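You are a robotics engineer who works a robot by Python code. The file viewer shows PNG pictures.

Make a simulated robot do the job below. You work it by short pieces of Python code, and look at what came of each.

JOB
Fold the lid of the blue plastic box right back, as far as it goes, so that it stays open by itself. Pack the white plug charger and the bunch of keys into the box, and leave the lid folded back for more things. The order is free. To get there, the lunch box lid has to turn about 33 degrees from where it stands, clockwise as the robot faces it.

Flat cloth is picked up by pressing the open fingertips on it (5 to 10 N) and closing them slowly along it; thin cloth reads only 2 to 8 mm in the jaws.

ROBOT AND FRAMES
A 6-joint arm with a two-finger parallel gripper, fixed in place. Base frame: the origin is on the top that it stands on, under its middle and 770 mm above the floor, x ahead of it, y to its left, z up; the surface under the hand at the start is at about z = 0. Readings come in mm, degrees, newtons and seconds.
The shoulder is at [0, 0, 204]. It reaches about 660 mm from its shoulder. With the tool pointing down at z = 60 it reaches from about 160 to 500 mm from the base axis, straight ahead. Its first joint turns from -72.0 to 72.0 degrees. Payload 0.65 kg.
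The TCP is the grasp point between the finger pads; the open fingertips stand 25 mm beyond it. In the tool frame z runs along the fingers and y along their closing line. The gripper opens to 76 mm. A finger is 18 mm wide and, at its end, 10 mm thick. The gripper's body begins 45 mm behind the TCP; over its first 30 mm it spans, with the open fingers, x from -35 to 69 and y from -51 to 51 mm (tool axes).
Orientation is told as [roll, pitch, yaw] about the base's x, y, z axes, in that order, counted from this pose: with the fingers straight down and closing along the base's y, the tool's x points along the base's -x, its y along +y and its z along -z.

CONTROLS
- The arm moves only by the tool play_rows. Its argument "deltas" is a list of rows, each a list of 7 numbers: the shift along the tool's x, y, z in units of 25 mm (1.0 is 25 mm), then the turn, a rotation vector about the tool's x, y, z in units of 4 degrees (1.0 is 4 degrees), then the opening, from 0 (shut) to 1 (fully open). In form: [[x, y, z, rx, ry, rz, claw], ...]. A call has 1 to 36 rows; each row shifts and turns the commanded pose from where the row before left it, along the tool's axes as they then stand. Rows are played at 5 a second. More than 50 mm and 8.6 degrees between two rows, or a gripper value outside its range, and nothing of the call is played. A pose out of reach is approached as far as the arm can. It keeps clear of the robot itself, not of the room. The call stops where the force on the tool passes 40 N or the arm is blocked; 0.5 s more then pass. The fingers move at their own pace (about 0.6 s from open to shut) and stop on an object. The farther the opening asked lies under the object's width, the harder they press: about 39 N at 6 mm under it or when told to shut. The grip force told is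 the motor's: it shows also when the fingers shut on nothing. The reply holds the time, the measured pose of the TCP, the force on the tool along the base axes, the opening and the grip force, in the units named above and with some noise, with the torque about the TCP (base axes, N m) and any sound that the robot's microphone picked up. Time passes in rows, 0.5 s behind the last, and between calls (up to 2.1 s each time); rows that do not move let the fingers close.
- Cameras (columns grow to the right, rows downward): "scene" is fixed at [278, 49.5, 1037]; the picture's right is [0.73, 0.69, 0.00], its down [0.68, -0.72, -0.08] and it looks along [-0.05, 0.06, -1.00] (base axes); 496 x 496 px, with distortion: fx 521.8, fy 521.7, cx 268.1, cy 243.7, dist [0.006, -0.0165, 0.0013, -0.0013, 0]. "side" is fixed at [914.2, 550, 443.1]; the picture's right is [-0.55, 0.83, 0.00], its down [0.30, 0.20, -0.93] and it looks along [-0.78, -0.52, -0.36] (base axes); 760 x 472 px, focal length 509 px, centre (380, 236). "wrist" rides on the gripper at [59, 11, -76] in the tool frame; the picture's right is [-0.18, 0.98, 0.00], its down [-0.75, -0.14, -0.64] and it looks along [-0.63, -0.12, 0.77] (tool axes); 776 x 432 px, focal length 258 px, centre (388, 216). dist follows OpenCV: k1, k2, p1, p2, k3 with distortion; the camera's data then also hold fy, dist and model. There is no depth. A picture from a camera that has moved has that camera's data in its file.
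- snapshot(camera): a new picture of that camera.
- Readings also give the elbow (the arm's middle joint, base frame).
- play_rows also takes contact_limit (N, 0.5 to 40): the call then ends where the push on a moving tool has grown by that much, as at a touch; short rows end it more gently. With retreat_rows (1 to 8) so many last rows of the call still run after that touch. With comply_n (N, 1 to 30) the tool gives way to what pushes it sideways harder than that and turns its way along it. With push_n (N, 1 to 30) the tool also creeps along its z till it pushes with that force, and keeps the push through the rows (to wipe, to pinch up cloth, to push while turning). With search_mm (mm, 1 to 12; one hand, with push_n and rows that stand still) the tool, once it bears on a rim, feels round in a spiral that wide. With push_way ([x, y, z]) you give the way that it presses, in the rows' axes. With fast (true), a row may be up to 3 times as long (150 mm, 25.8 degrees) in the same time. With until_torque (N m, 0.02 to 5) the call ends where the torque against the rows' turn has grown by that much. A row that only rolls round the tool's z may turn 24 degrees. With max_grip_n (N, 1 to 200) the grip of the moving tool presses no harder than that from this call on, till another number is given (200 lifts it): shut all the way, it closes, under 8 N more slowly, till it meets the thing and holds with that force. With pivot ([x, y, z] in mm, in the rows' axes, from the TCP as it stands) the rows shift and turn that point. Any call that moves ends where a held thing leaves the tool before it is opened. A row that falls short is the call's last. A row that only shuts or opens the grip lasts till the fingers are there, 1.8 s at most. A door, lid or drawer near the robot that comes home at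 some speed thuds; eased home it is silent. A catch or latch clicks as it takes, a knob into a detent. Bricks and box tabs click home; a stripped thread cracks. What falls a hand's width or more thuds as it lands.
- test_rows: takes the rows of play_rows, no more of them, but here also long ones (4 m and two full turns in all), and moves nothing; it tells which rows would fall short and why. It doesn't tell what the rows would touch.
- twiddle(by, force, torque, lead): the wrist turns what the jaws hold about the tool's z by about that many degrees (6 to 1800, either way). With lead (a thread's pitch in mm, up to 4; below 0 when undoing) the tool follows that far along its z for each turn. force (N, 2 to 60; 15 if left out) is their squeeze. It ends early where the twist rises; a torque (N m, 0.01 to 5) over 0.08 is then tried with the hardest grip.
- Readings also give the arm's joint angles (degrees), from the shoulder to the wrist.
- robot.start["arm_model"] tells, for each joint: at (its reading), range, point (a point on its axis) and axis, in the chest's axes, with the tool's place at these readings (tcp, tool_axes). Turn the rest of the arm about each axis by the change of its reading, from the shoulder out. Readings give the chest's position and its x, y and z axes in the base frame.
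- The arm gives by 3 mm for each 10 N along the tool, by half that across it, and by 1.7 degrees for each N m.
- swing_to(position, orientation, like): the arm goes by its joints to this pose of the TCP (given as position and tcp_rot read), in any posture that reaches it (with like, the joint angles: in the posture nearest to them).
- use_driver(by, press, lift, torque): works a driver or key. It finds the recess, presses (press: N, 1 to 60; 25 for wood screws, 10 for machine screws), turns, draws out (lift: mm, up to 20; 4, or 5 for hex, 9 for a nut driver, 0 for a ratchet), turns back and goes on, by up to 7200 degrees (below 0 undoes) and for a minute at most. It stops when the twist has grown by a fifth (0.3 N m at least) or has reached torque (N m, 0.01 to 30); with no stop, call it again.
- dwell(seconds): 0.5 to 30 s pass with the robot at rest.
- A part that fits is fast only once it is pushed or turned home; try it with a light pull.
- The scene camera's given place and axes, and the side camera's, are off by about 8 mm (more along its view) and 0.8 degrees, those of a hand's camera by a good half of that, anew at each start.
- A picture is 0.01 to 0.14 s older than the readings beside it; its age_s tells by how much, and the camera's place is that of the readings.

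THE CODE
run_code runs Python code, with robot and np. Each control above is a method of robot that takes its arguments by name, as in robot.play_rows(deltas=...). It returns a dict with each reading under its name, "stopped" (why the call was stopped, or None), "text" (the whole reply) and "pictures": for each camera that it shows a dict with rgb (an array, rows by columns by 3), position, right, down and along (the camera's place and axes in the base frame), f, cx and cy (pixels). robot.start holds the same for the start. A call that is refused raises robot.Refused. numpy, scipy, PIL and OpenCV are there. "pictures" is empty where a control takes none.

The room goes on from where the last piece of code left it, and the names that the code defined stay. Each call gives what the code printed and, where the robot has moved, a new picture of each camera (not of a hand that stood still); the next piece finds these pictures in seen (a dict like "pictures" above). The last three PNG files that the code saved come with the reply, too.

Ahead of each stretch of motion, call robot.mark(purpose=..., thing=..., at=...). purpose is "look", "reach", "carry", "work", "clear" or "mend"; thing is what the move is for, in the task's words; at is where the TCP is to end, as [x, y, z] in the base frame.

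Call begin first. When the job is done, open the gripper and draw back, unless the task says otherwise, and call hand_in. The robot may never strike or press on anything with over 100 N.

Request:
begin()

```text
The code runs in /workdir/runs/start0.
t: 0.0
position: [281.9, -72.4, 298.7]
tcp_rot: [-0.1, 0.0, 0.0]
ft_force: [0.4, -1.1, -0.1]
wrist_torque: [-0.01, 0.0, -0.02]
gripper_width: 76.0
grip_force: 0.0
joint angles: [14.5, 0.0, 0.0, 72.3, -0.1, 89.9, -14.5]
elbow: [-1.8, -0.8, 403.7]
chest position: [-1.1, -0.3, 203.2]
chest axes: [[1.0, 0.0002, 0.0], [-0.0002, 1.0, 0.0], [0.0, 0.0, 1.0]]
at 0 s; pictures: scene, wrist, side
```

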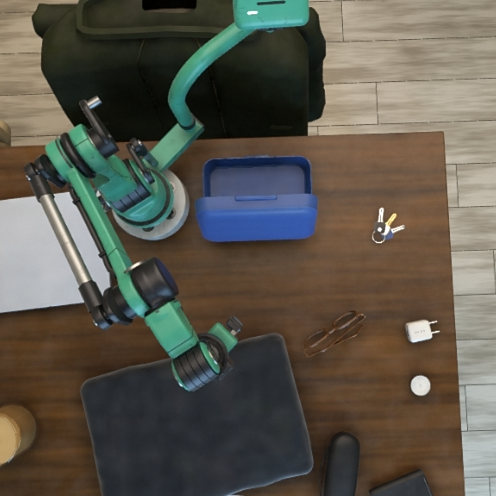

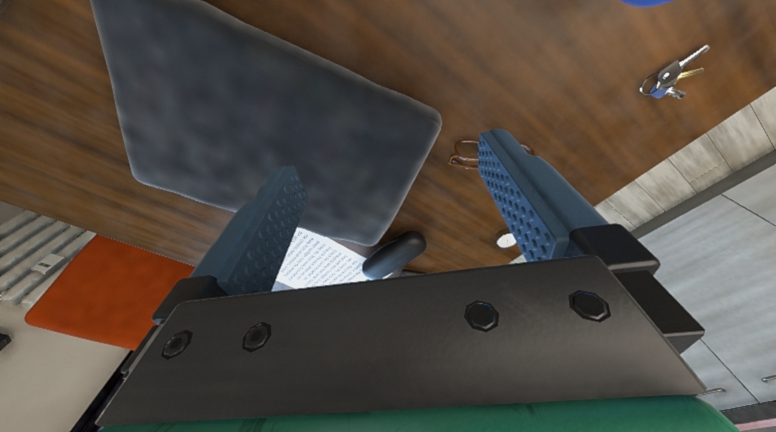

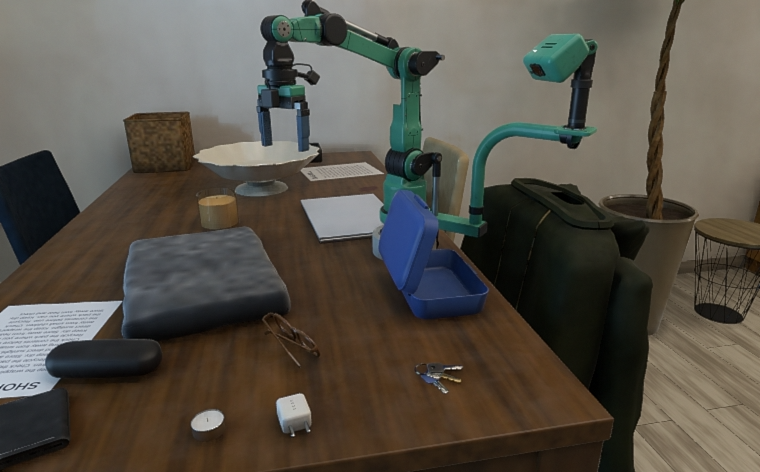

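```python
from PIL import Image
import cv2
print(robot.start.keys())
print(robot.start['text'])
print(robot.start['arm_model'])
P=robot.start['pictures']
for k,v in P.items():
    print(k,{a:b for a,b in v.items() if a!='rgb'}, v['rgb'].shape)
def crop(pic,box,scale,name):
    im=Image.fromarray(np.asarray(pic['rgb']).astype(np.uint8)).crop(box)
    im=im.resize((im.width*scale,im.height*scale),Image.BICUBIC); im.save(name)
crop(P['scene'],(180,140,340,260),6,'a.png')
crop(P['side'],(360,175,510,335),6,'b.png')
crop(P['scene'],(350,190,460,410),5,'c.png')
```

```text
dict_keys(['stopped', 'text', 't', 'position', 'tcp_rot', 'ft_force', 'wrist_torque', 'gripper_width', 'grip_force', 'joint angles', 'elbow', 'chest position', 'chest axes', 'pictures', 'arm_model'])
t: 0.0
position: [281.9, -72.4, 298.7]
tcp_rot: [-0.1, 0.0, 0.0]
ft_force: [0.4, -1.1, -0.1]
wrist_torque: [-0.01, 0.0, -0.02]
gripper_width: 76.0
grip_force: 0.0
joint angles: [14.5, 0.0, 0.0, 72.3, -0.1, 89.9, -14.5]
elbow: [-1.8, -0.8, 403.7]
chest position: [-1.1, -0.3, 203.2]
chest axes: [[1.0, 0.0002, 0.0], [-0.0002, 1.0, 0.0], [0.0, 0.0, 1.0]]
{'at': [14.5, -0.01, 0.0, 72.3, -0.11, 89.91, -14.46], 'range': [[-69.0, 69.0], [-52.0, 84.0], [0.0, 0.0], [28.0, 167.0], [-164.0, 164.0], [-115.0, 115.0], [-172.0, 172.0]], 'point': [[0.0, 0.0, -104.0], [0.0, 0.0, 0.0], [0.0, 0.0, 60.0], [0.0, 0.0, 200.0], [184.4, -47.7, 260.8], [281.3, -72.7, 260.8], [281.3, -72.8, 201.8]], 'axis': [[0.0, 0.0, -1.0], [0.0, 0.0, 0.0], [0.0, 0.0, 0.0], [0.0, 0.0, 0.0], [0.9682, -0.2503, 0.0], [0.2503, 0.9682, -0.0019], [0.001, -0.0022, -1.0]], 'slides': [False, False, False, False, False, False, False], 'tcp': [281.4, -73.1, 94.8], 'tool_axes': [[-1.0, 0.0006, -0.001], [0.0006, 1.0, -0.0022], [0.001, -0.0022, -1.0]]}
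scene {'position': array([ 278. ,   49.5, 1037. ]), 'right': array([0.7267, 0.6869, 0.    ]), 'down': array([ 0.6847, -0.7244, -0.08  ]), 'along': array([-0.0549,  0.0581, -0.9968]), 'f': 521.8, 'cx': 268.1, 'cy': 243.7, 'fy': 521.7, 'dist': array([ 0.006 , -0.0165,  0.0013, -0.0013,  0.    ]), 'model': 'radial', 'age_s': 0.11} (496, 496, 3)
wrist {'position': array([222.7, -61.3, 373.4]), 'right': array([ 0.1837,  0.983 , -0.0037]), 'down': array([ 0.7522, -0.1381,  0.6443]), 'along': array([ 0.6328, -0.1211, -0.7648]), 'f': 258.5, 'cx': 388.0, 'cy': 216.0, 'age_s': 0.092} (432, 776, 3)
side {'position': array([914.2, 550. , 443.1]), 'right': array([-0.552 ,  0.8338,  0.    ]), 'down': array([ 0.2973,  0.1968, -0.9343]), 'along': array([-0.7791, -0.5157, -0.3565]), 'f': 509.2, 'cx': 380.0, 'cy': 236.0, 'age_s': 0.091} (472, 760, 3)
at 0 s; pictures: a.png, b.png, c.png
```

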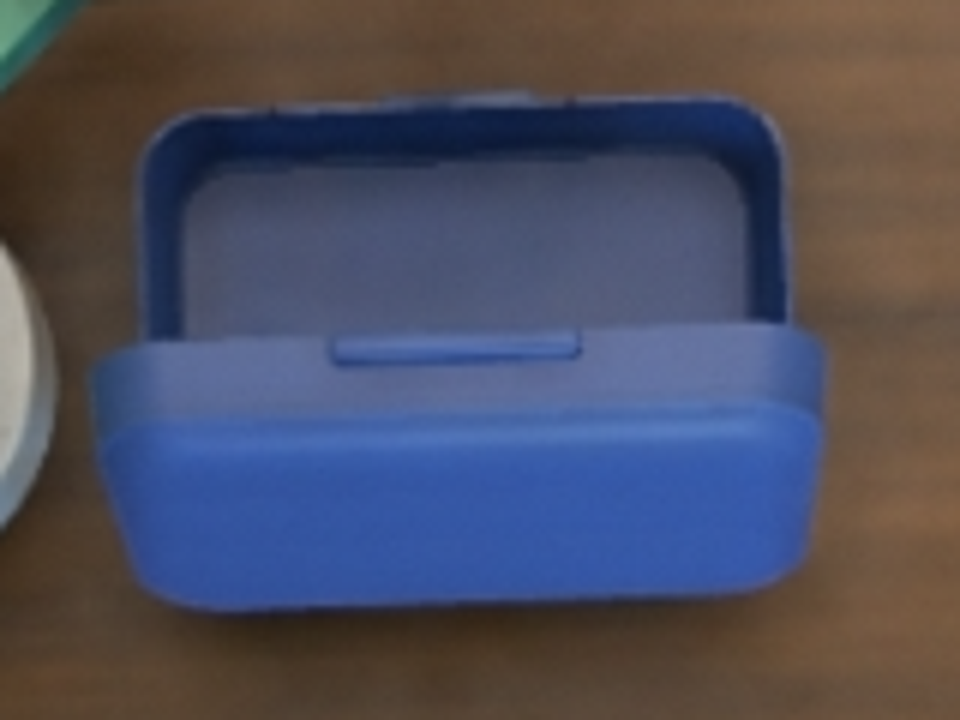

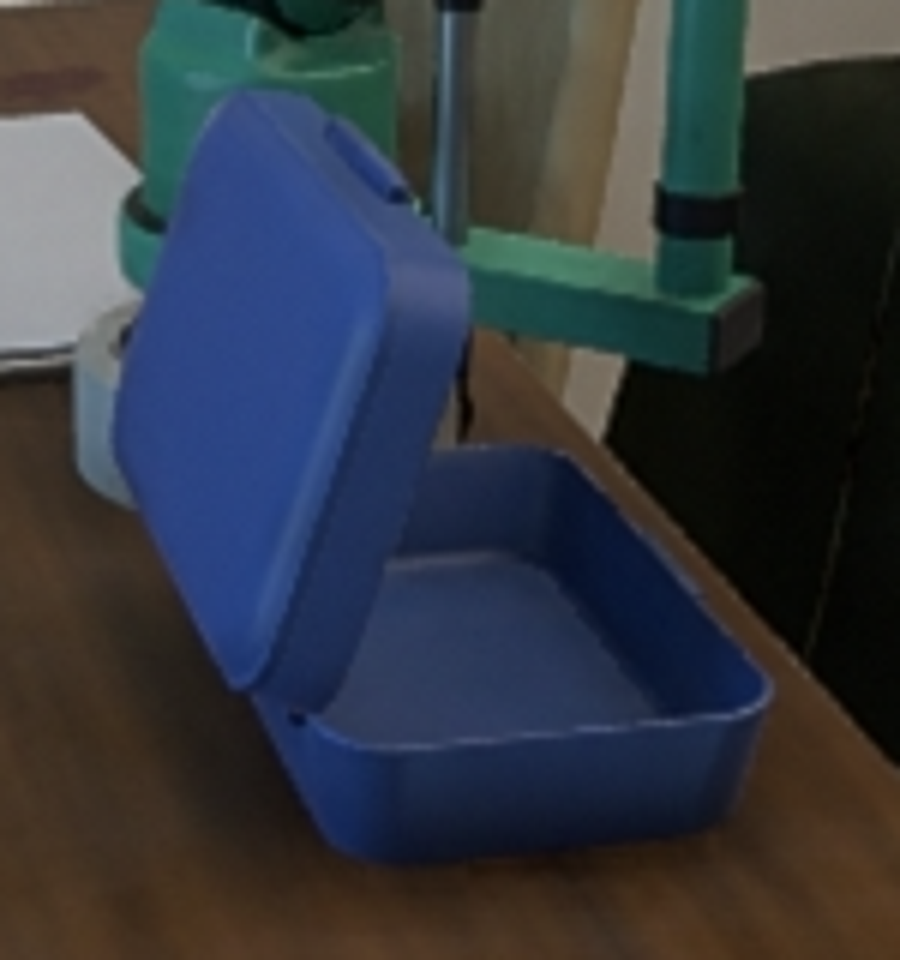

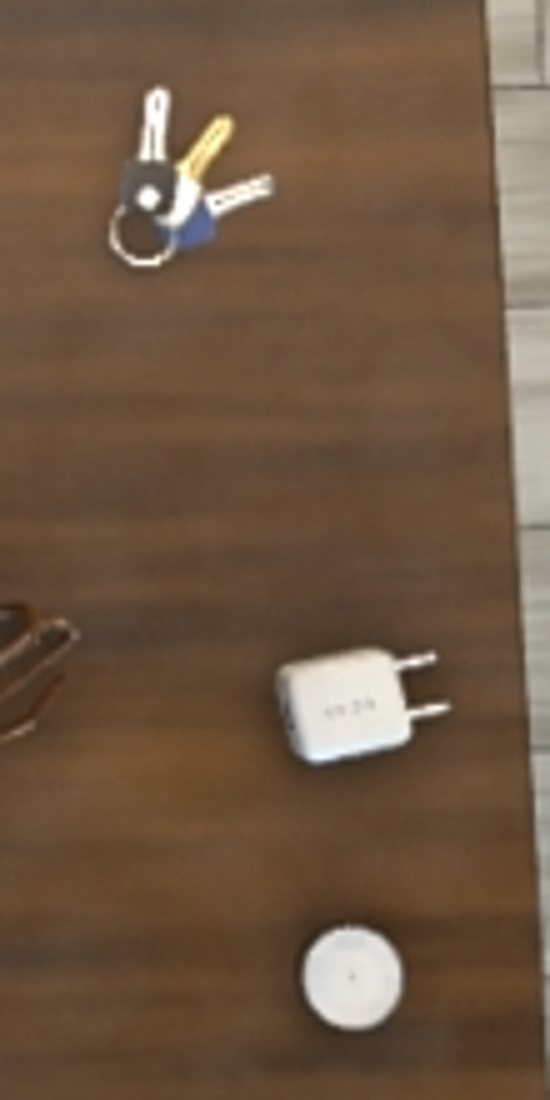

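```python
from scipy.spatial.transform import Rotation as Rot
from scipy.optimize import least_squares
def ray(c,u,v):
    x=(u-c['cx'])/c['f']; y=(v-c['cy'])/c.get('fy',c['f'])
    if 'dist' in c:
        K=np.array([[c['f'],0,c['cx']],[0,c['fy'],c['cy']],[0,0,1]])
        x,y=cv2.undistortPoints(np.array([[[u,v]]],float),K,np.array(c['dist']))[0,0]
    d=np.array(c['along'])+x*np.array(c['right'])+y*np.array(c['down'])
    return np.array(c['position'],float),d/np.linalg.norm(d)
def onz(c,u,v,z=0):
    o,d=ray(c,u,v); return o+d*(z-o[2])/d[2]
def proj(c,p):
    p=np.atleast_2d(p).astype(float)-c['position']
    z=p@c['along']; x=p@c['right']/z; y=p@c['down']/z
    if 'dist' in c:
        k1,k2,p1,p2,k3=c['dist']; r2=x*x+y*y; k=1+k1*r2+k2*r2*r2+k3*r2**3
        x,y=x*k+2*p1*x*y+p2*(r2+2*x*x), y*k+p1*(r2+2*y*y)+2*p2*x*y
    return np.stack([c['cx']+c['f']*x,c['cy']+c.get('fy',c['f'])*y],1)
def tri(*rs):
    A=np.zeros((3,3));b=np.zeros(3)
    for o,d in rs:
        M=np.eye(3)-np.outer(d,d);A+=M;b+=M@o
    p=np.linalg.solve(A,b)
    return p,[np.linalg.norm(np.cross(p-o,d)) for o,d in rs]
np.set_printoptions(precision=1,suppress=True,linewidth=150)
S,D,W=P['scene'],P['side'],P['wrist']
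print('keys',onz(S,380,229,5),onz(D,435,369,5),onz(W,669,74,5))
print('charger',onz(S,419,331,25),onz(D,294,404,25))
print('tealight',onz(S,420.5,385.5,15),onz(D,207,419,15),onz(W,506,240,15))
print('table corner',onz(S,443.5,131.5,0),onz(D,612,418,0))
print('base',onz(S,151,202,0), proj(S,[0,0,0]),proj(S,[0,0,40]))
for uv in [(204,160),(311,156),(196,200),(318,195)]:
    print(uv,onz(S,*uv,40),onz(S,*uv,160))
print(proj(D,[[281.9,-72.4-43,273.7],[281.9,-72.4+43,273.7]]))
print(proj(W,[[281.9,-72.4-38,273.7],[281.9,-72.4+38,273.7]]))
crop(D,(230,0,350,170),6,'a.png')
crop(D,(170,340,480,460),4,'b.png')
crop(W,(620,20,730,120),8,'c.png')
```

```text
keys [362.8 284.    5. ] [359. 277.   5.] [360.3 274.5   5. ]
charger [548.3 185.5  25. ] [544.5 177.9  25. ]
tealight [622.4 111.8  15. ] [614.5  99.7  15. ] [621.6  98.4  15. ]
table corner [322.7 521.1   0. ] [321. 508.   0.]
base [-7.4  9.7  0. ] [[150.2 208. ]] [[145.6 205. ]]
(204, 160) [ 20.6 140.7  40. ] [ 51.6 129.7 160. ]
(311, 156) [166.2 289.3  40. ] [179.6 260.4 160. ]
(196, 200) [63.9 73.6 40. ] [ 89.7  70.7 160. ]
(318, 195) [228.3 242.5  40. ] [234.3 219.3 160. ]
[[263.1 144.7]
 [299.9 150.1]]
[[308.  188.1]
 [476.2 161.2]]
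at 0 s; pictures: a.png, b.png, c.png
```

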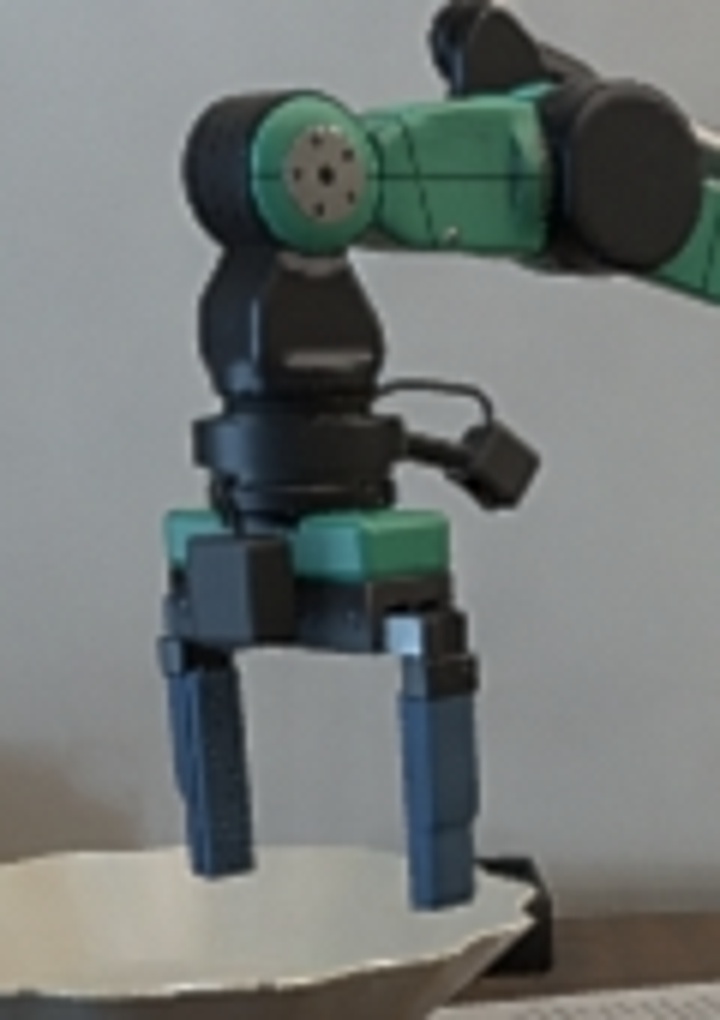

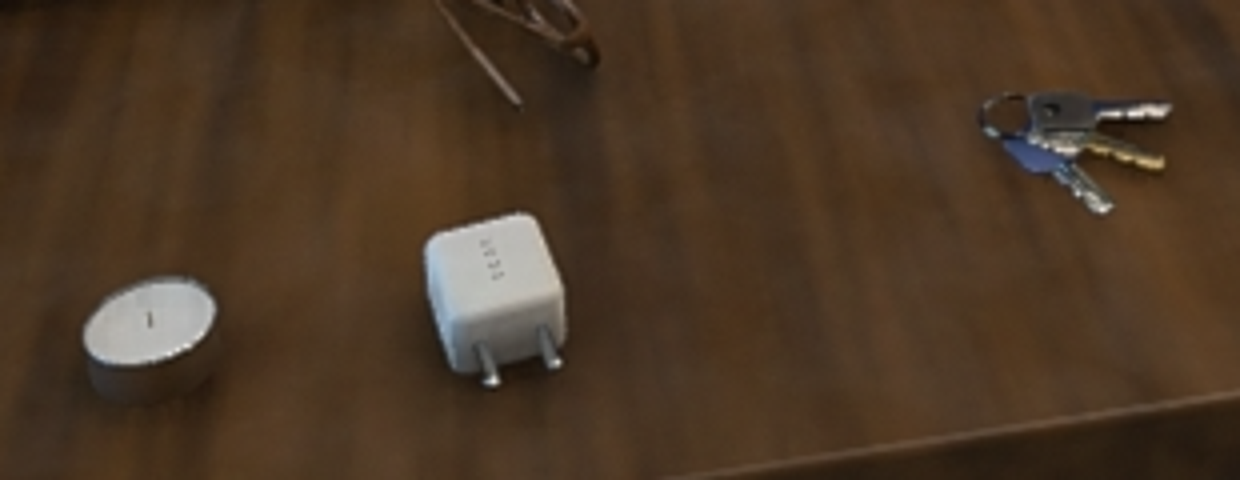

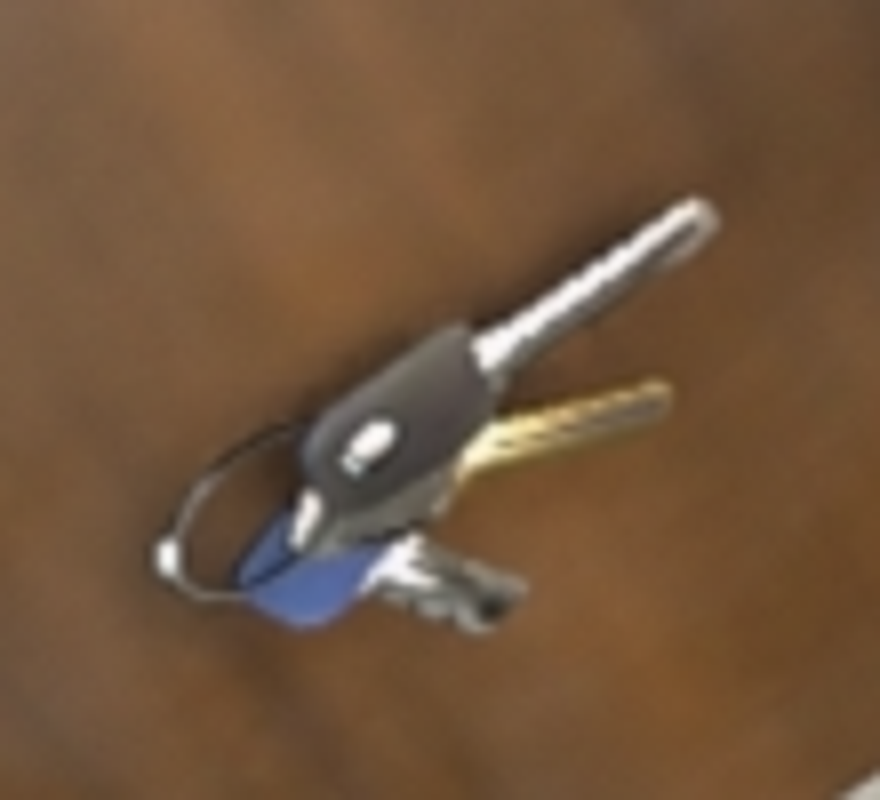

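```python
def avg(cam,n=6):
    ps=[robot.snapshot(camera=cam)['pictures'][cam] for i in range(n)]
    c=dict(ps[-1]); c['rgb']=np.mean([np.asarray(p['rgb'],float) for p in ps],0)
    for k in ['position','right','down','along']: c[k]=np.mean([p[k] for p in ps],0)
    return c
S0,D0,W0=avg('scene',4),avg('side',4),avg('wrist',4)
def crop(pic,box,scale,name,gamma=1,pts=None,lines=None):
    a=(np.clip(np.asarray(pic['rgb'],float)/255,0,1)**gamma*255).astype(np.uint8)
    im=Image.fromarray(a).crop(box)
    im=np.array(im.resize((im.width*scale,im.height*scale),Image.BICUBIC))
    o=np.array(box[:2])
    if lines is not None:
        for l in lines:
            cv2.polylines(im,[np.round((l-o)*scale).astype(np.int32)],False,(255,255,0),1,cv2.LINE_AA)
    if pts is not None:
        for p in pts:
            cv2.circle(im,tuple(int(x) for x in np.round((p-o)*scale)),3,(255,0,0),-1)
    Image.fromarray(im).save(name)
crop(S0,(90,140,330,400),4,'a.png',0.7)
crop(D0,(360,175,510,335),6,'b.png',0.6)
tips=np.array([[281.9+a,-72.4+b,273.7] for a in(-9,9) for b in (-48,-38,38,48)])
crop(W0,(230,100,590,300),3,'c.png',0.7,pts=proj(W0,tips))
```

```text
at 0 s; pictures: a.png, b.png, c.png
```

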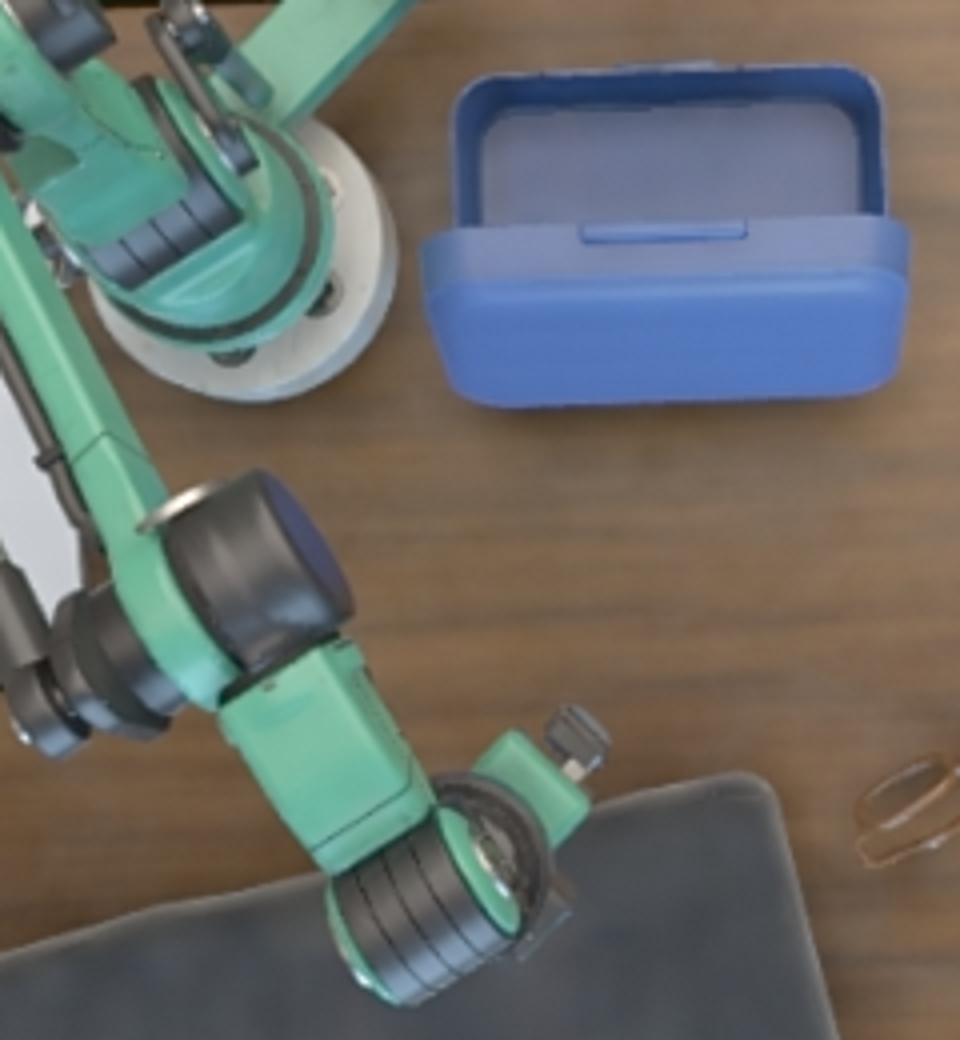

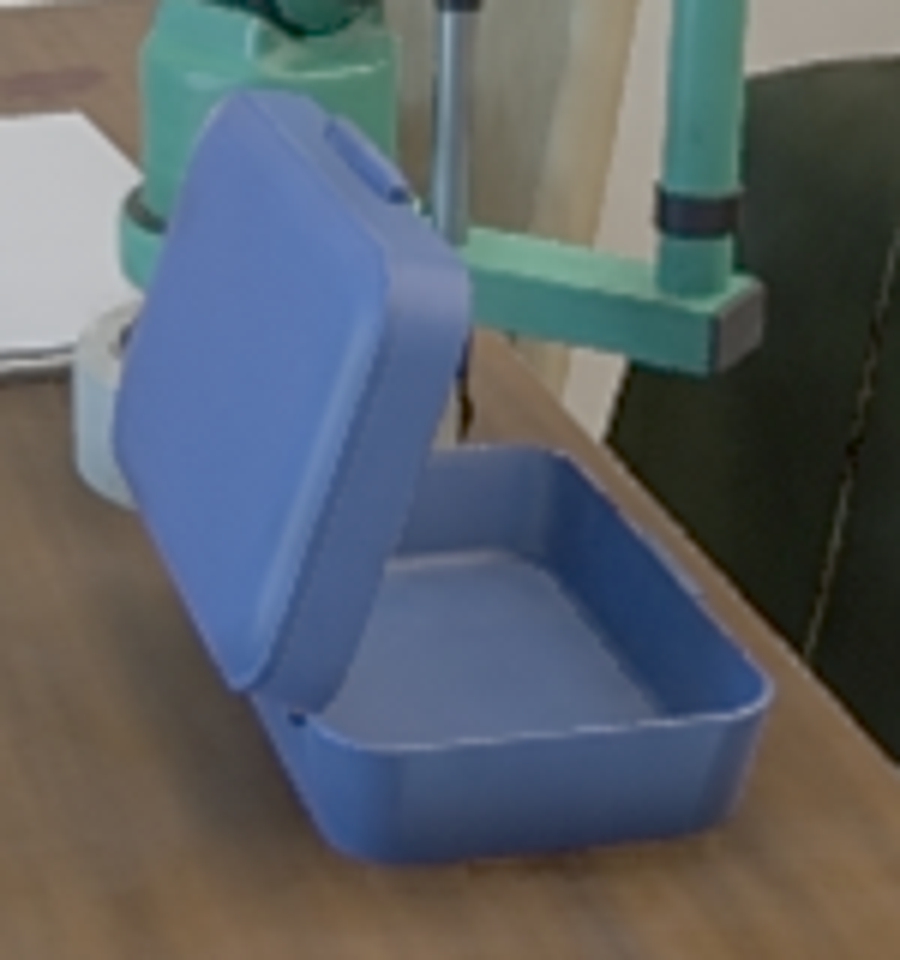

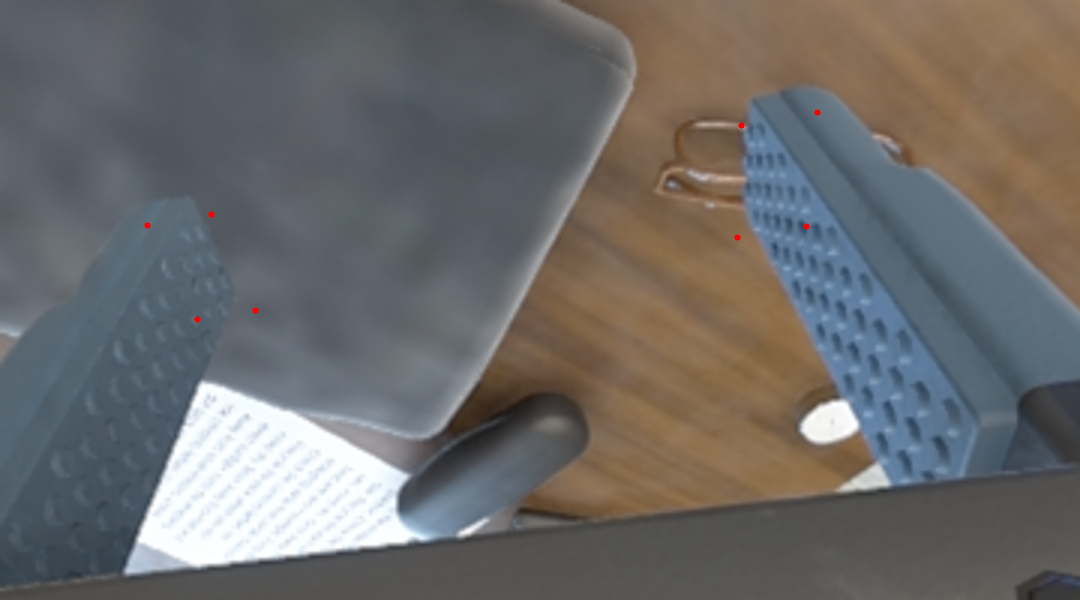

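```python
R0=np.diag([-1.,1,-1])
def RT(rpy): return Rot.from_euler('xyz',rpy,degrees=True).as_matrix()@R0
def corr(c,x):
    c=dict(c); M=np.stack([c['right'],c['down'],c['along']],1)
    c['position']=np.array(c['position'])+M@x[:3]
    M=M@Rot.from_rotvec(np.radians(x[3:6])).as_matrix()
    c['right'],c['down'],c['along']=M.T
    return c
def cp(o,s,pts): return np.array(o)+np.array(pts,float)/s
# common points : name:(z prior, sigma, [(cam,pic,uv)])
sc=lambda p:cp((350,190),5,p); dc=lambda p:cp((170,340),4,p); wc=lambda p:cp((620,20),8,p)
PTS={
 'k1':(8,4,[(0,S0,sc((158,88))),(1,D0,dc((1172,108))),(2,W0,wc((712,205)))]),
 'k2':(5,3,[(0,S0,sc((230,118))),(1,D0,dc((1165,165))),(2,W0,wc((672,395)))]),
 'k3':(2,2,[(0,S0,sc((273,183))),(1,D0,dc((1107,211))),(2,W0,wc((515,612)))]),
 'khole':(10,3,[(0,S0,sc((148,196))),(1,D0,dc((1051,109))),(2,W0,wc((370,445)))]),
 'p1':(13,4,[(0,S0,sc((437,658))),(1,D0,dc((556,366)))]),
 'p2':(13,4,[(0,S0,sc((449,708))),(1,D0,dc((492,384)))]),
 'wick':(15,4,[(0,S0,sc((352,977))),(1,D0,dc((150,324))),(2,W0,cp((230,100),3,(832,423)))]),
 'tab1':(160,50,[(0,S0,cp((180,140),6,(333,348))),(1,D0,cp((360,175),6,(335,120)))]),
 'tab2':(160,50,[(0,S0,cp((180,140),6,(580,342))),(1,D0,cp((360,175),6,(402,188)))]),
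 'corner':(0,1,[(0,S0,np.array([443.5,131.5])),(1,D0,np.array([612.5,418.5]))]),
}
KN=[(2,W0,[272.9,-110.4,273.7],cp((230,100),3,(191,197)),1.5),(2,W0,[290.9,-110.4,273.7],cp((230,100),3,(234,295)),1.5),
    (2,W0,[272.9,-34.4,273.7],cp((230,100),3,(751,99)),1.5),(2,W0,[290.9,-34.4,273.7],cp((230,100),3,(746,215)),1.5),
    (1,D0,[281.9,-115.4,273.7],np.array([267,145.7]),.7),(1,D0,[281.9,-29.4,273.7],np.array([303.3,151]),.7),
    (0,S0,[-1,0,0],np.array([153.5,204.5]),1)]
SIG=np.array([[6,6,10,.6,.6,.6],[6,6,10,.6,.6,.6],[3,3,6,.4,.4,.4]])
def BA():
    names=list(PTS)
    x0=np.concatenate([np.zeros(18)]+[tri(*[ray(p,*uv) for i,p,uv in PTS[n][2]])[0] for n in names])
    def res(x):
        X=x[:18].reshape(3,6); r=list((X/SIG).ravel())
        for i,p,P3,uv,s in KN: r+=list((proj(corr(p,X[i]),P3)[0]-uv)/s)
        for j,n in enumerate(names):
            q=x[18+3*j:21+3*j]; z,s,ob=PTS[n]; r.append((q[2]-z)/s)
            for i,p,uv in ob: r+=list((proj(corr(p,X[i]),q)[0]-uv)/(0.6 if i<2 else 1.2))
        return np.array(r)
    o=least_squares(res,x0,loss='soft_l1')
    X=o.x[:18].reshape(3,6); Q={n:o.x[18+3*j:21+3*j] for j,n in enumerate(names)}
    print(np.round(X,2).tolist(),o.cost)
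    for n in Q: print(n,Q[n])
    return X,Q
X,Q=BA()
```

```text
[[0.51, -1.92, 2.31, -0.54, -0.43, 0.28], [-1.21, -1.13, -3.53, -0.02, -0.29, 0.01], [0.21, 2.49, 6.06, 0.41, 0.29, 0.05]] 6.054380904122347
k1 [336.7 305.1   6.2]
k2 [365.3 316.3   4. ]
k3 [396.1 309.6   2. ]
khole [362.7 270.    7.5]
p1 [564.5 212.4  13.6]
p2 [580.5 201.5  13.5]
wick [621.   99.8  15.9]
tab1 [140.3 108.9 184.6]
tab2 [188.  157.2 183.9]
corner [323.9 505.9   0.2]
at 0 s; pictures: none, as the robot has not moved
```

```python
Sc,Dc=corr(S0,X[0]),corr(D0,X[1])
def rrect(L,Wd,r,n=12):
    pts=[]
    for k,(sx,sy) in enumerate([(1,1),(-1,1),(-1,-1),(1,-1)]):
        for a in np.linspace(k*90,k*90+90,n):
            pts.append([sx*(L/2-r)+r*np.cos(np.radians(a)),sy*(Wd/2-r)+r*np.sin(np.radians(a))])
    return np.array(pts+[pts[0]])
def boxm(p):
    cx,cy,yaw,L,Wd,H,r,ang,T,hy,hz=p
    u=np.array([np.cos(np.radians(yaw)),np.sin(np.radians(yaw)),0]); v=np.array([-u[1],u[0],0]); z=np.array([0,0,1.])
    c=np.array([cx,cy,0]); 
    def w(q): return c+q[:,:1]*u+q[:,1:2]*v+q[:,2:3]*z
    def ring(h,ins=0):
        q=rrect(L-2*ins,Wd-2*ins,r-ins); return np.c_[q,np.full(len(q),h)]
    def lid(q):
        h=np.array([0,-Wd/2-hy,H+hz]); return (q-h)@Rot.from_euler('x',ang,degrees=True).as_matrix().T+h
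    return dict(rim=w(ring(H)),bot=w(ring(1,1)),lrim=w(lid(ring(H))),ltop=w(lid(ring(H+T,1))),hinge=w(np.array([[-L/2+r,-Wd/2-hy,H+hz],[L/2-r,-Wd/2-hy,H+hz]])))
def dpoly(pt,l):
    a=l[:-1];b=l[1:];d=b-a;t=np.clip(((pt-a)*d).sum(1)/((d*d).sum(1)+1e-9),0,1)
    return np.linalg.norm(a+t[:,None]*d-pt,axis=1).min()
s6=lambda p:cp((180,140),6,p); d6=lambda p:cp((360,175),6,p)
OBS=[(Sc,'rim',s6([(220,108),(340,104),(620,97),(720,96),(138,180),(141,330),(788,160),(795,315),(157,128),(770,113)])),
 (Sc,'lrim',s6([(170,341),(300,337),(620,326),(760,323),(92,375),(828,352)])),
 (Sc,'ltop',s6([(220,611),(470,604),(720,596),(200,425),(740,410),(115,510),(815,500)])),
 (Dc,'rim',d6([(400,751),(550,735),(700,720),(772,688),(740,642),(600,483),(540,446),(450,448),(330,738)])),
 (Dc,'bot',d6([(390,865),(550,848),(690,833),(325,838)])),
 (Dc,'lrim',d6([(350,660),(400,530),(462,345),(445,238),(320,108)])),
 (Dc,'ltop',d6([(130,485),(215,660),(125,375),(190,160),(290,160),(360,235),(240,690)])),
 (Dc,'hinge',d6([(297,718)]))]
def fitbox(p0,OBS,free=None):
    p0=np.array(p0,float); free=list(range(len(p0))) if free is None else free
    def res(x):
        p=p0.copy(); p[free]=x; m=boxm(p); r=[]
        for c,k,pts in OBS:
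            l=proj(c,m[k]); r+=[dpoly(q,l) for q in pts]
        return np.array(r+[(p[9]-2)/4,p[10]/4])
    o=least_squares(res,p0[free],loss='soft_l1'); p=p0.copy(); p[free]=o.x
    print(p,o.cost); return p
B=fitbox([137,165,45,205,130,50,22,72,28,2,0],OBS)
m=boxm(B); print(m['hinge'])
crop(Sc,(180,140,340,260),6,'a.png',0.7,lines=[proj(Sc,l) for l in m.values()])
crop(Dc,(360,175,510,335),6,'b.png',0.6,lines=[proj(Dc,l) for l in m.values()])
```

```text
[139.2 157.6  44.7 206.9 133.3  43.4  18.7  72.3  26.1   6.5   0.2] 11.437254184208545
[[130.5  46.   43.6]
 [250.9 165.3  43.6]]
at 0 s; pictures: a.png, b.png
```

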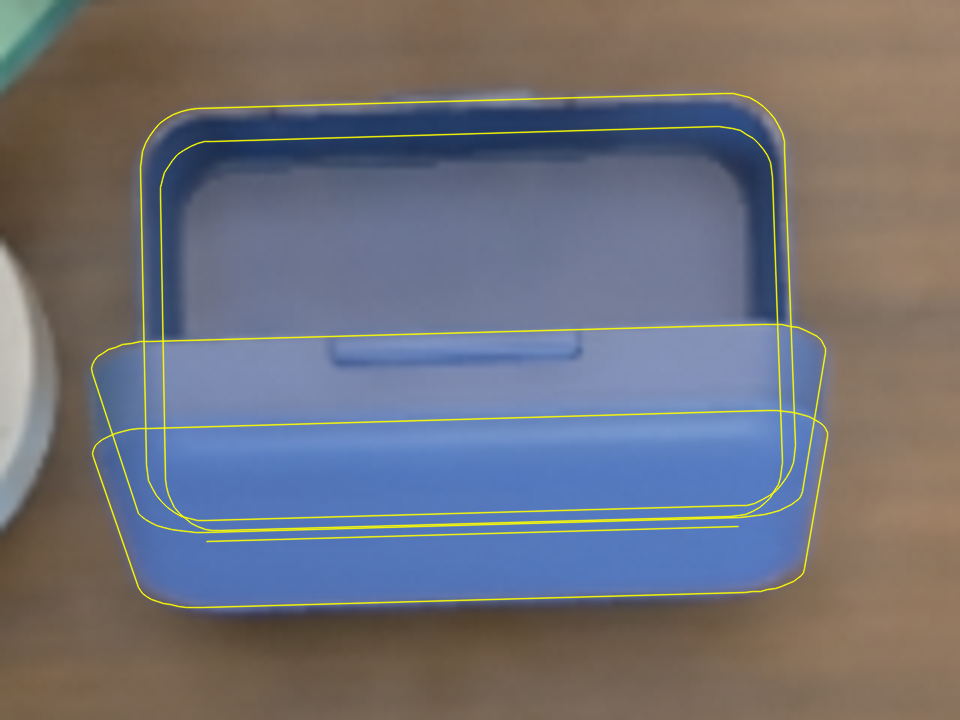

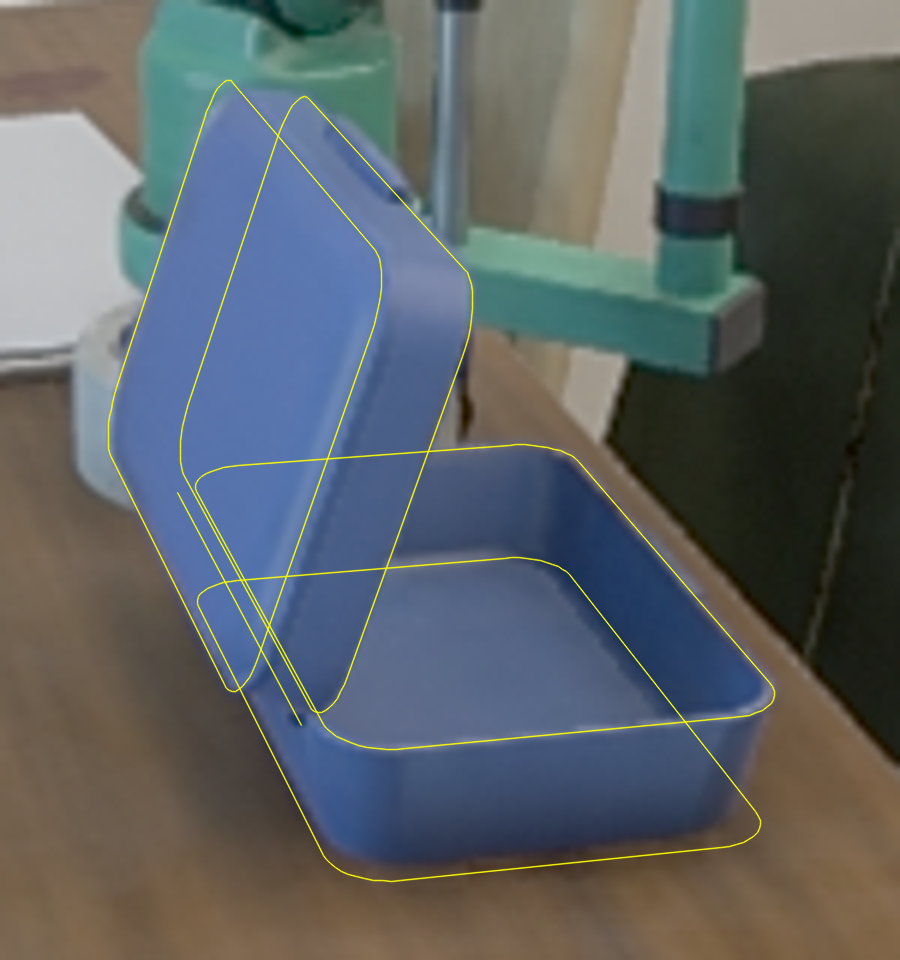

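```python
def boxm(p):
    cx,cy,yaw,L,Wd,H,r,ang,T,hy,hz=p
    u=np.array([np.cos(np.radians(yaw)),np.sin(np.radians(yaw)),0]); v=np.array([-u[1],u[0],0]); z=np.array([0,0,1.])
    c=np.array([cx,cy,0]); 
    def w(q): return c+q[:,:1]*u+q[:,1:2]*v+q[:,2:3]*z
    def ring(h,ins=0):
        q=rrect(L-2*ins,Wd-2*ins,r-ins); return np.c_[q,np.full(len(q),h)]
    def lid(q):
        h=np.array([0,-Wd/2-hy,H+hz]); return (q-h)@Rot.from_euler('x',ang,degrees=True).as_matrix().T+h
    return dict(rim=w(ring(H)),bot=w(ring(1,6)),lrim=w(lid(ring(H))),ltop=w(lid(ring(H+T,3))),hinge=w(np.array([[-L/2+r,-Wd/2-hy,H+hz],[L/2-r,-Wd/2-hy,H+hz]])))
B=fitbox(B,OBS); m=boxm(B); print(m['hinge'], m['lrim'][:,2].max(), m['ltop'][:,2].max())
crop(Dc,(360,175,510,335),6,'b.png',0.6,lines=[proj(Dc,l) for l in m.values()])
# the camera mast of the robot
print('mast head',tri(ray(Sc,270,10),ray(Dc,558,57)))
print('mast foot',tri(ray(Sc,190,128),ray(Dc,476,222)))
print('mast bend',tri(ray(Sc,178,92),ray(Dc,488,142)))
crop(Sc,(395,305,450,355),16,'a.png',1)
crop(Dc,(265,385,325,445),16,'c.png',1)
```

```text
[140.5 156.5  44.8 208.  136.4  43.8  20.2  72.2  25.4   4.1   0.4] 5.343393621368495
[[132.1  46.2  44.2]
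 [250.9 164.3  44.2]] 177.84270862678045 182.73995732047936
mast head (array([ 45.4, 300.2, 417.9]), [np.float64(8.830615981919497), np.float64(8.830615981919552)])
mast foot (array([-27. , 155.6,  92. ]), [np.float64(3.359836371405884), np.float64(3.3598363714058843)])
mast bend (array([-26.2, 167.4, 259.8]), [np.float64(5.327458097423299), np.float64(5.327458097423297)])
at 0 s; pictures: b.png, a.png, c.png
```

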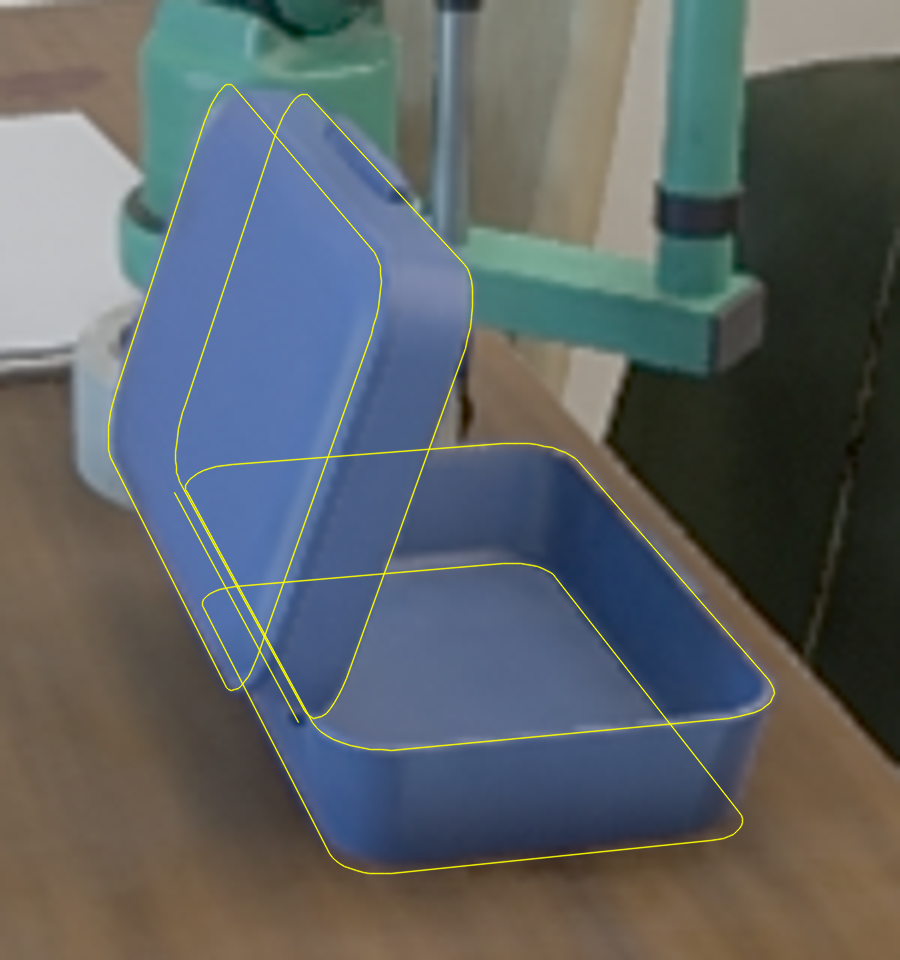

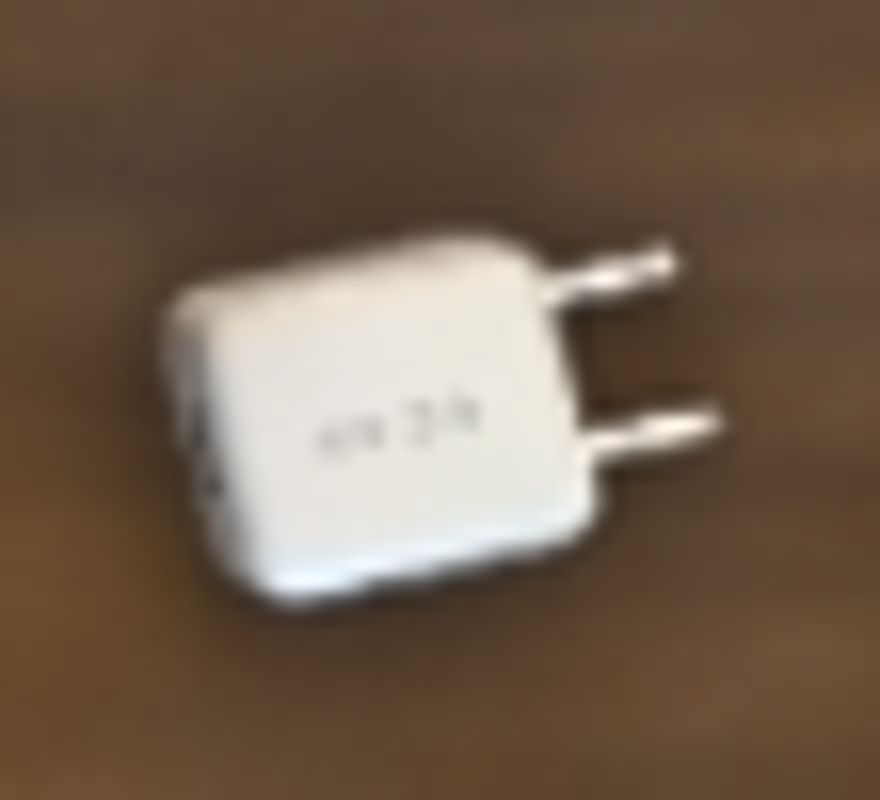

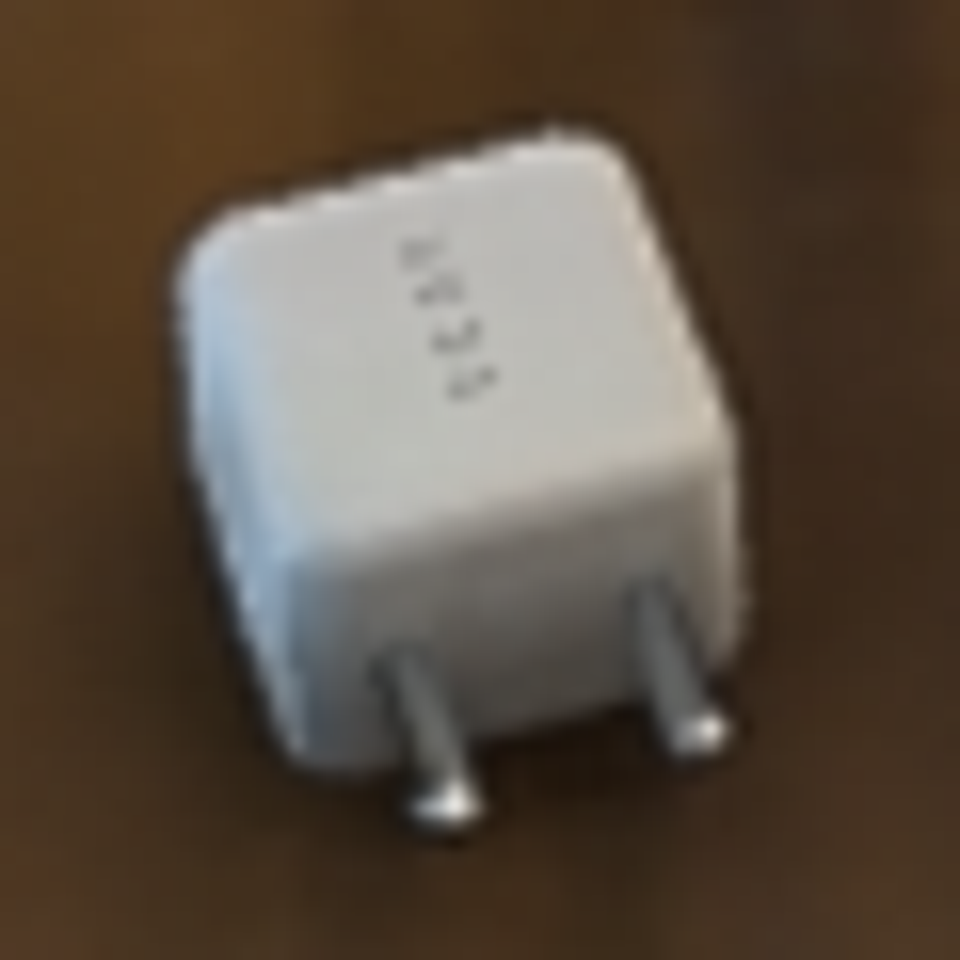

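```python
from scipy.spatial.transform import Slerp
from scipy.ndimage import gaussian_filter1d
last=robot.start
def pose(): return np.array(last['position'],float),RT(last['tcp_rot'])
def to_rows(p0,R0_,ps,Rs,gs):
    rows=[];p=p0;R=R0_
    for q,Q_,g in zip(ps,Rs,gs):
        rows.append([float(x) for x in list(R.T@(q-p)/25)+list(np.degrees(Rot.from_matrix(R.T@Q_).as_rotvec())/4)+[np.clip(g/76,0,1)]]); p,R=q,Q_
    return rows
def path(wps,g0,step=35,astep=7,rnd=12,start=None,ramp=2.5):
    # wps: (pos, R, opening mm); corners rounded, speed eased at both ends
    p0,Ra=start or pose()
    Ps=[p0]+[np.array(w[0],float) for w in wps]; Rs=[Ra]+[w[1] for w in wps]; G=[g0]+[w[2] for w in wps]
    seg=[max(np.linalg.norm(Ps[i+1]-Ps[i]),np.degrees(Rot.from_matrix(Rs[i].T@Rs[i+1]).magnitude())*step/astep,1e-2) for i in range(len(wps))]
    s=np.r_[0,np.cumsum(seg)]; N=int(s[-1])+2; t=np.linspace(0,s[-1],N)
    rv=np.array([Rot.from_matrix(Ra.T@R).as_rotvec() for R in Rs])
    A=np.c_[np.array(Ps),rv,G]; A=np.stack([np.interp(t,s,A[:,k]) for k in range(7)],1)
    if len(wps)>1:
        E=np.r_[2*A[0]-A[:0:-1],A,2*A[-1]-A[-2::-1]]; A=gaussian_filter1d(E,rnd,axis=0)[N-1:2*N-1]
    n=1
    while True:
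        k=np.arange(n)+.5; w=np.minimum(1,np.minimum(k,n-k)/ramp)
        if w.sum()*step>=s[-1]: break
        n+=1
    ts=np.cumsum(w)/w.sum()*s[-1]; O=np.stack([np.interp(ts,t,A[:,k]) for k in range(7)],1)
    return to_rows(p0,Ra,O[:,:3],[Ra@Rot.from_rotvec(r).as_matrix() for r in O[:,3:6]],O[:,6])
def play(rows,**k):
    global last
    last=robot.play_rows(deltas=rows,**k); print(len(rows),'rows'); print('\n'.join(l for l in last['text'].split('\n') if not l.startswith('chest'))); return last
def test(wps):
    p0,Ra=pose(); print(robot.test_rows(deltas=to_rows(p0,Ra,[np.array(w[0],float) for w in wps],[w[1] for w in wps],[76]*len(wps)))['text'])
ub=np.array([np.cos(np.radians(B[2])),np.sin(np.radians(B[2])),0]); vb=np.array([-ub[1],ub[0],0]); cb=np.array([B[0],B[1],0])
def bx(u,v,z): return cb+u*ub+v*vb+np.array([0,0,z])
print('charger text',tri(ray(Sc,*cp((395,305),16,(400,428))),ray(Dc,*cp((265,385),16,(448,320)))))
for p in [(205,305),(535,240),(600,535),(270,605)]: print(onz(Sc,*cp((395,305),16,p),24))
Rl=RT([0,0,44.8])
test([(bx(10,-57,245),Rl),(bx(10,-57,187),Rl),(bx(10,-150,187),Rl),(bx(10,-140,240),Rl)])
test([([368,275,120],RT([0,0,10])),([368,275,26],RT([0,0,10]))])
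for t in (0,10,15,20,25,30):
    print(t); test([([520,165,110],RT([0,-t,56])),([545,175,30],RT([0,-t,56]))])
test([(bx(45,0,240),Rl),(bx(45,0,35),Rl),(bx(-10,0,35),Rl)])
```

```text
charger text (array([549.8, 173.8,  24.6]), [np.float64(0.2761979556277332), np.float64(0.2761979556276209)])
[523.4 168.5  24. ]
[547.  201.3  24. ]
[576.  180.6  24. ]
[552.8 147.4  24. ]
every row is in reach
every row is in reach
0
would fall short: row 1, 2 (row 1: the arm is stretched; short by 81.0 mm and 12.0 degrees; no clear posture reaches the last pose from here)
10
would fall short: row 1, 2 (row 1: the arm is stretched; short by 46.0 mm and 7.0 degrees; no clear posture reaches the last pose from here)
15
would fall short: row 1, 2 (row 1: the arm is stretched; short by 28.0 mm and 4.0 degrees; no clear posture reaches the last pose from here)
20
would fall short: row 1, 2 (row 1: joint 2 at its end (1 is at the shoulder); short by 10.0 mm and 1.0 degrees; no clear posture reaches the last pose from here; it does with the tool turned by [6.0, -28.0, -7.0] degrees about the base axes)
25
would fall short: row 2 (row 2: joint 2 at its end (1 is at the shoulder); short by 53.0 mm and 0.0 degrees; no clear posture reaches the last pose from here; it does with the tool turned by [7.0, -28.0, -9.0] degrees about the base axes)
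30
would fall short: row 2 (row 2: joint 2 at its end (1 is at the shoulder); short by 31.0 mm and 0.0 degrees; no clear posture reaches the last pose from here; it does with the tool turned by [7.0, -27.0, -11.0] degrees about the base axes)
every row is in reach
at 0 s; pictures: scene, wrist, side
```

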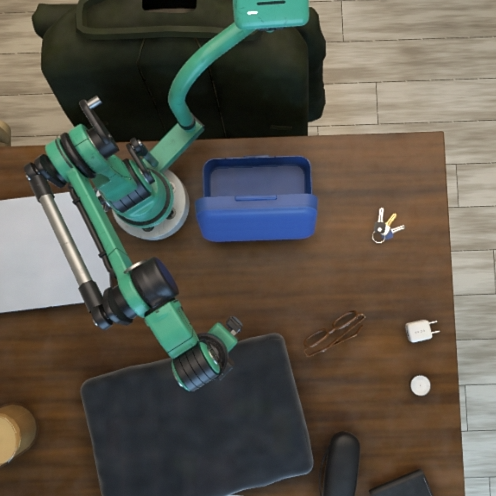

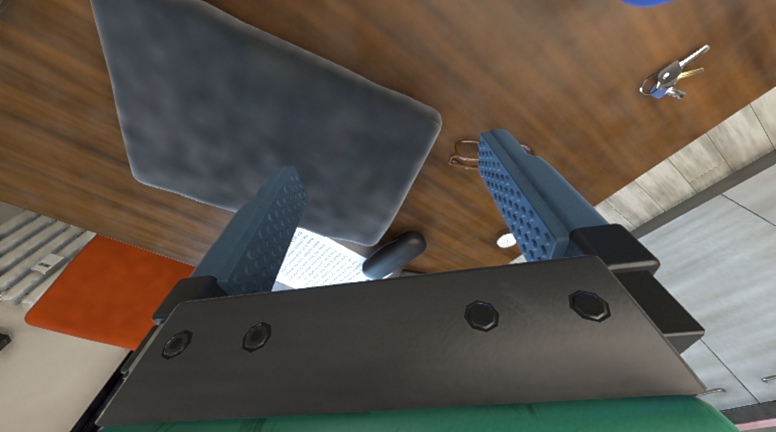

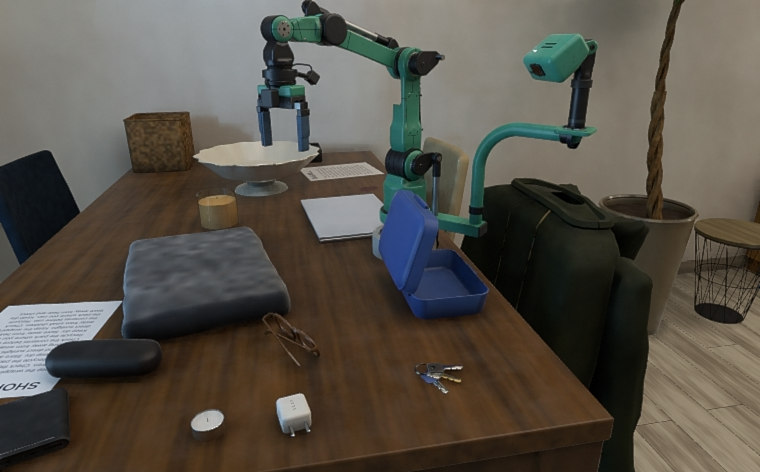

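```python
for yaw in (55,45,35):
  for t in (30,35,40,45):
    R=RT([0,-t,yaw]); tip=np.array([550,174,0])+np.array([0,0,3+9*np.sin(np.radians(t))])
    h=np.array([np.cos(np.radians(yaw)),np.sin(np.radians(yaw)),0])
    g=tip+6*h-25*R[:,2]
    print(yaw,t,g,end=' '); test([(g-70*R[:,2],R),(g,R),(g+[0,0,50]-5*h,R)])
```

```text
55 30 [546.3 168.7  29.2] would fall short: row 2, 3 (row 2: joint 2 at its end (1 is at the shoulder); short by 27.0 mm and 0.0 degrees; no clear posture reaches the last pose from here; it does with the tool turned by [-15.0, -21.0, -15.0] degrees about the base axes)
55 35 [545.2 167.2  28.6] would fall short: row 2 (row 2: joint 2 at its end (1 is at the shoulder); short by 12.0 mm and 0.0 degrees; another posture of the arm reaches the last pose)
55 40 [544.2 165.8  27.9] every row is in reach
55 45 [543.3 164.4  27. ] every row is in reach
45 30 [545.4 169.4  29.2] would fall short: row 2 (row 2: joint 2 at its end (1 is at the shoulder); short by 9.0 mm and 0.0 degrees; another posture of the arm reaches the last pose)
45 35 [544.1 168.1  28.6] every row is in reach
45 40 [542.9 166.9  27.9] every row is in reach
45 45 [541.7 165.7  27. ] every row is in reach
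35 30 [544.7 170.3  29.2] every row is in reach
35 35 [543.2 169.2  28.6] every row is in reach
35 40 [541.8 168.2  27.9] every row is in reach
35 45 [540.4 167.3  27. ] every row is in reach
at 0 s; pictures: scene, wrist, side
```

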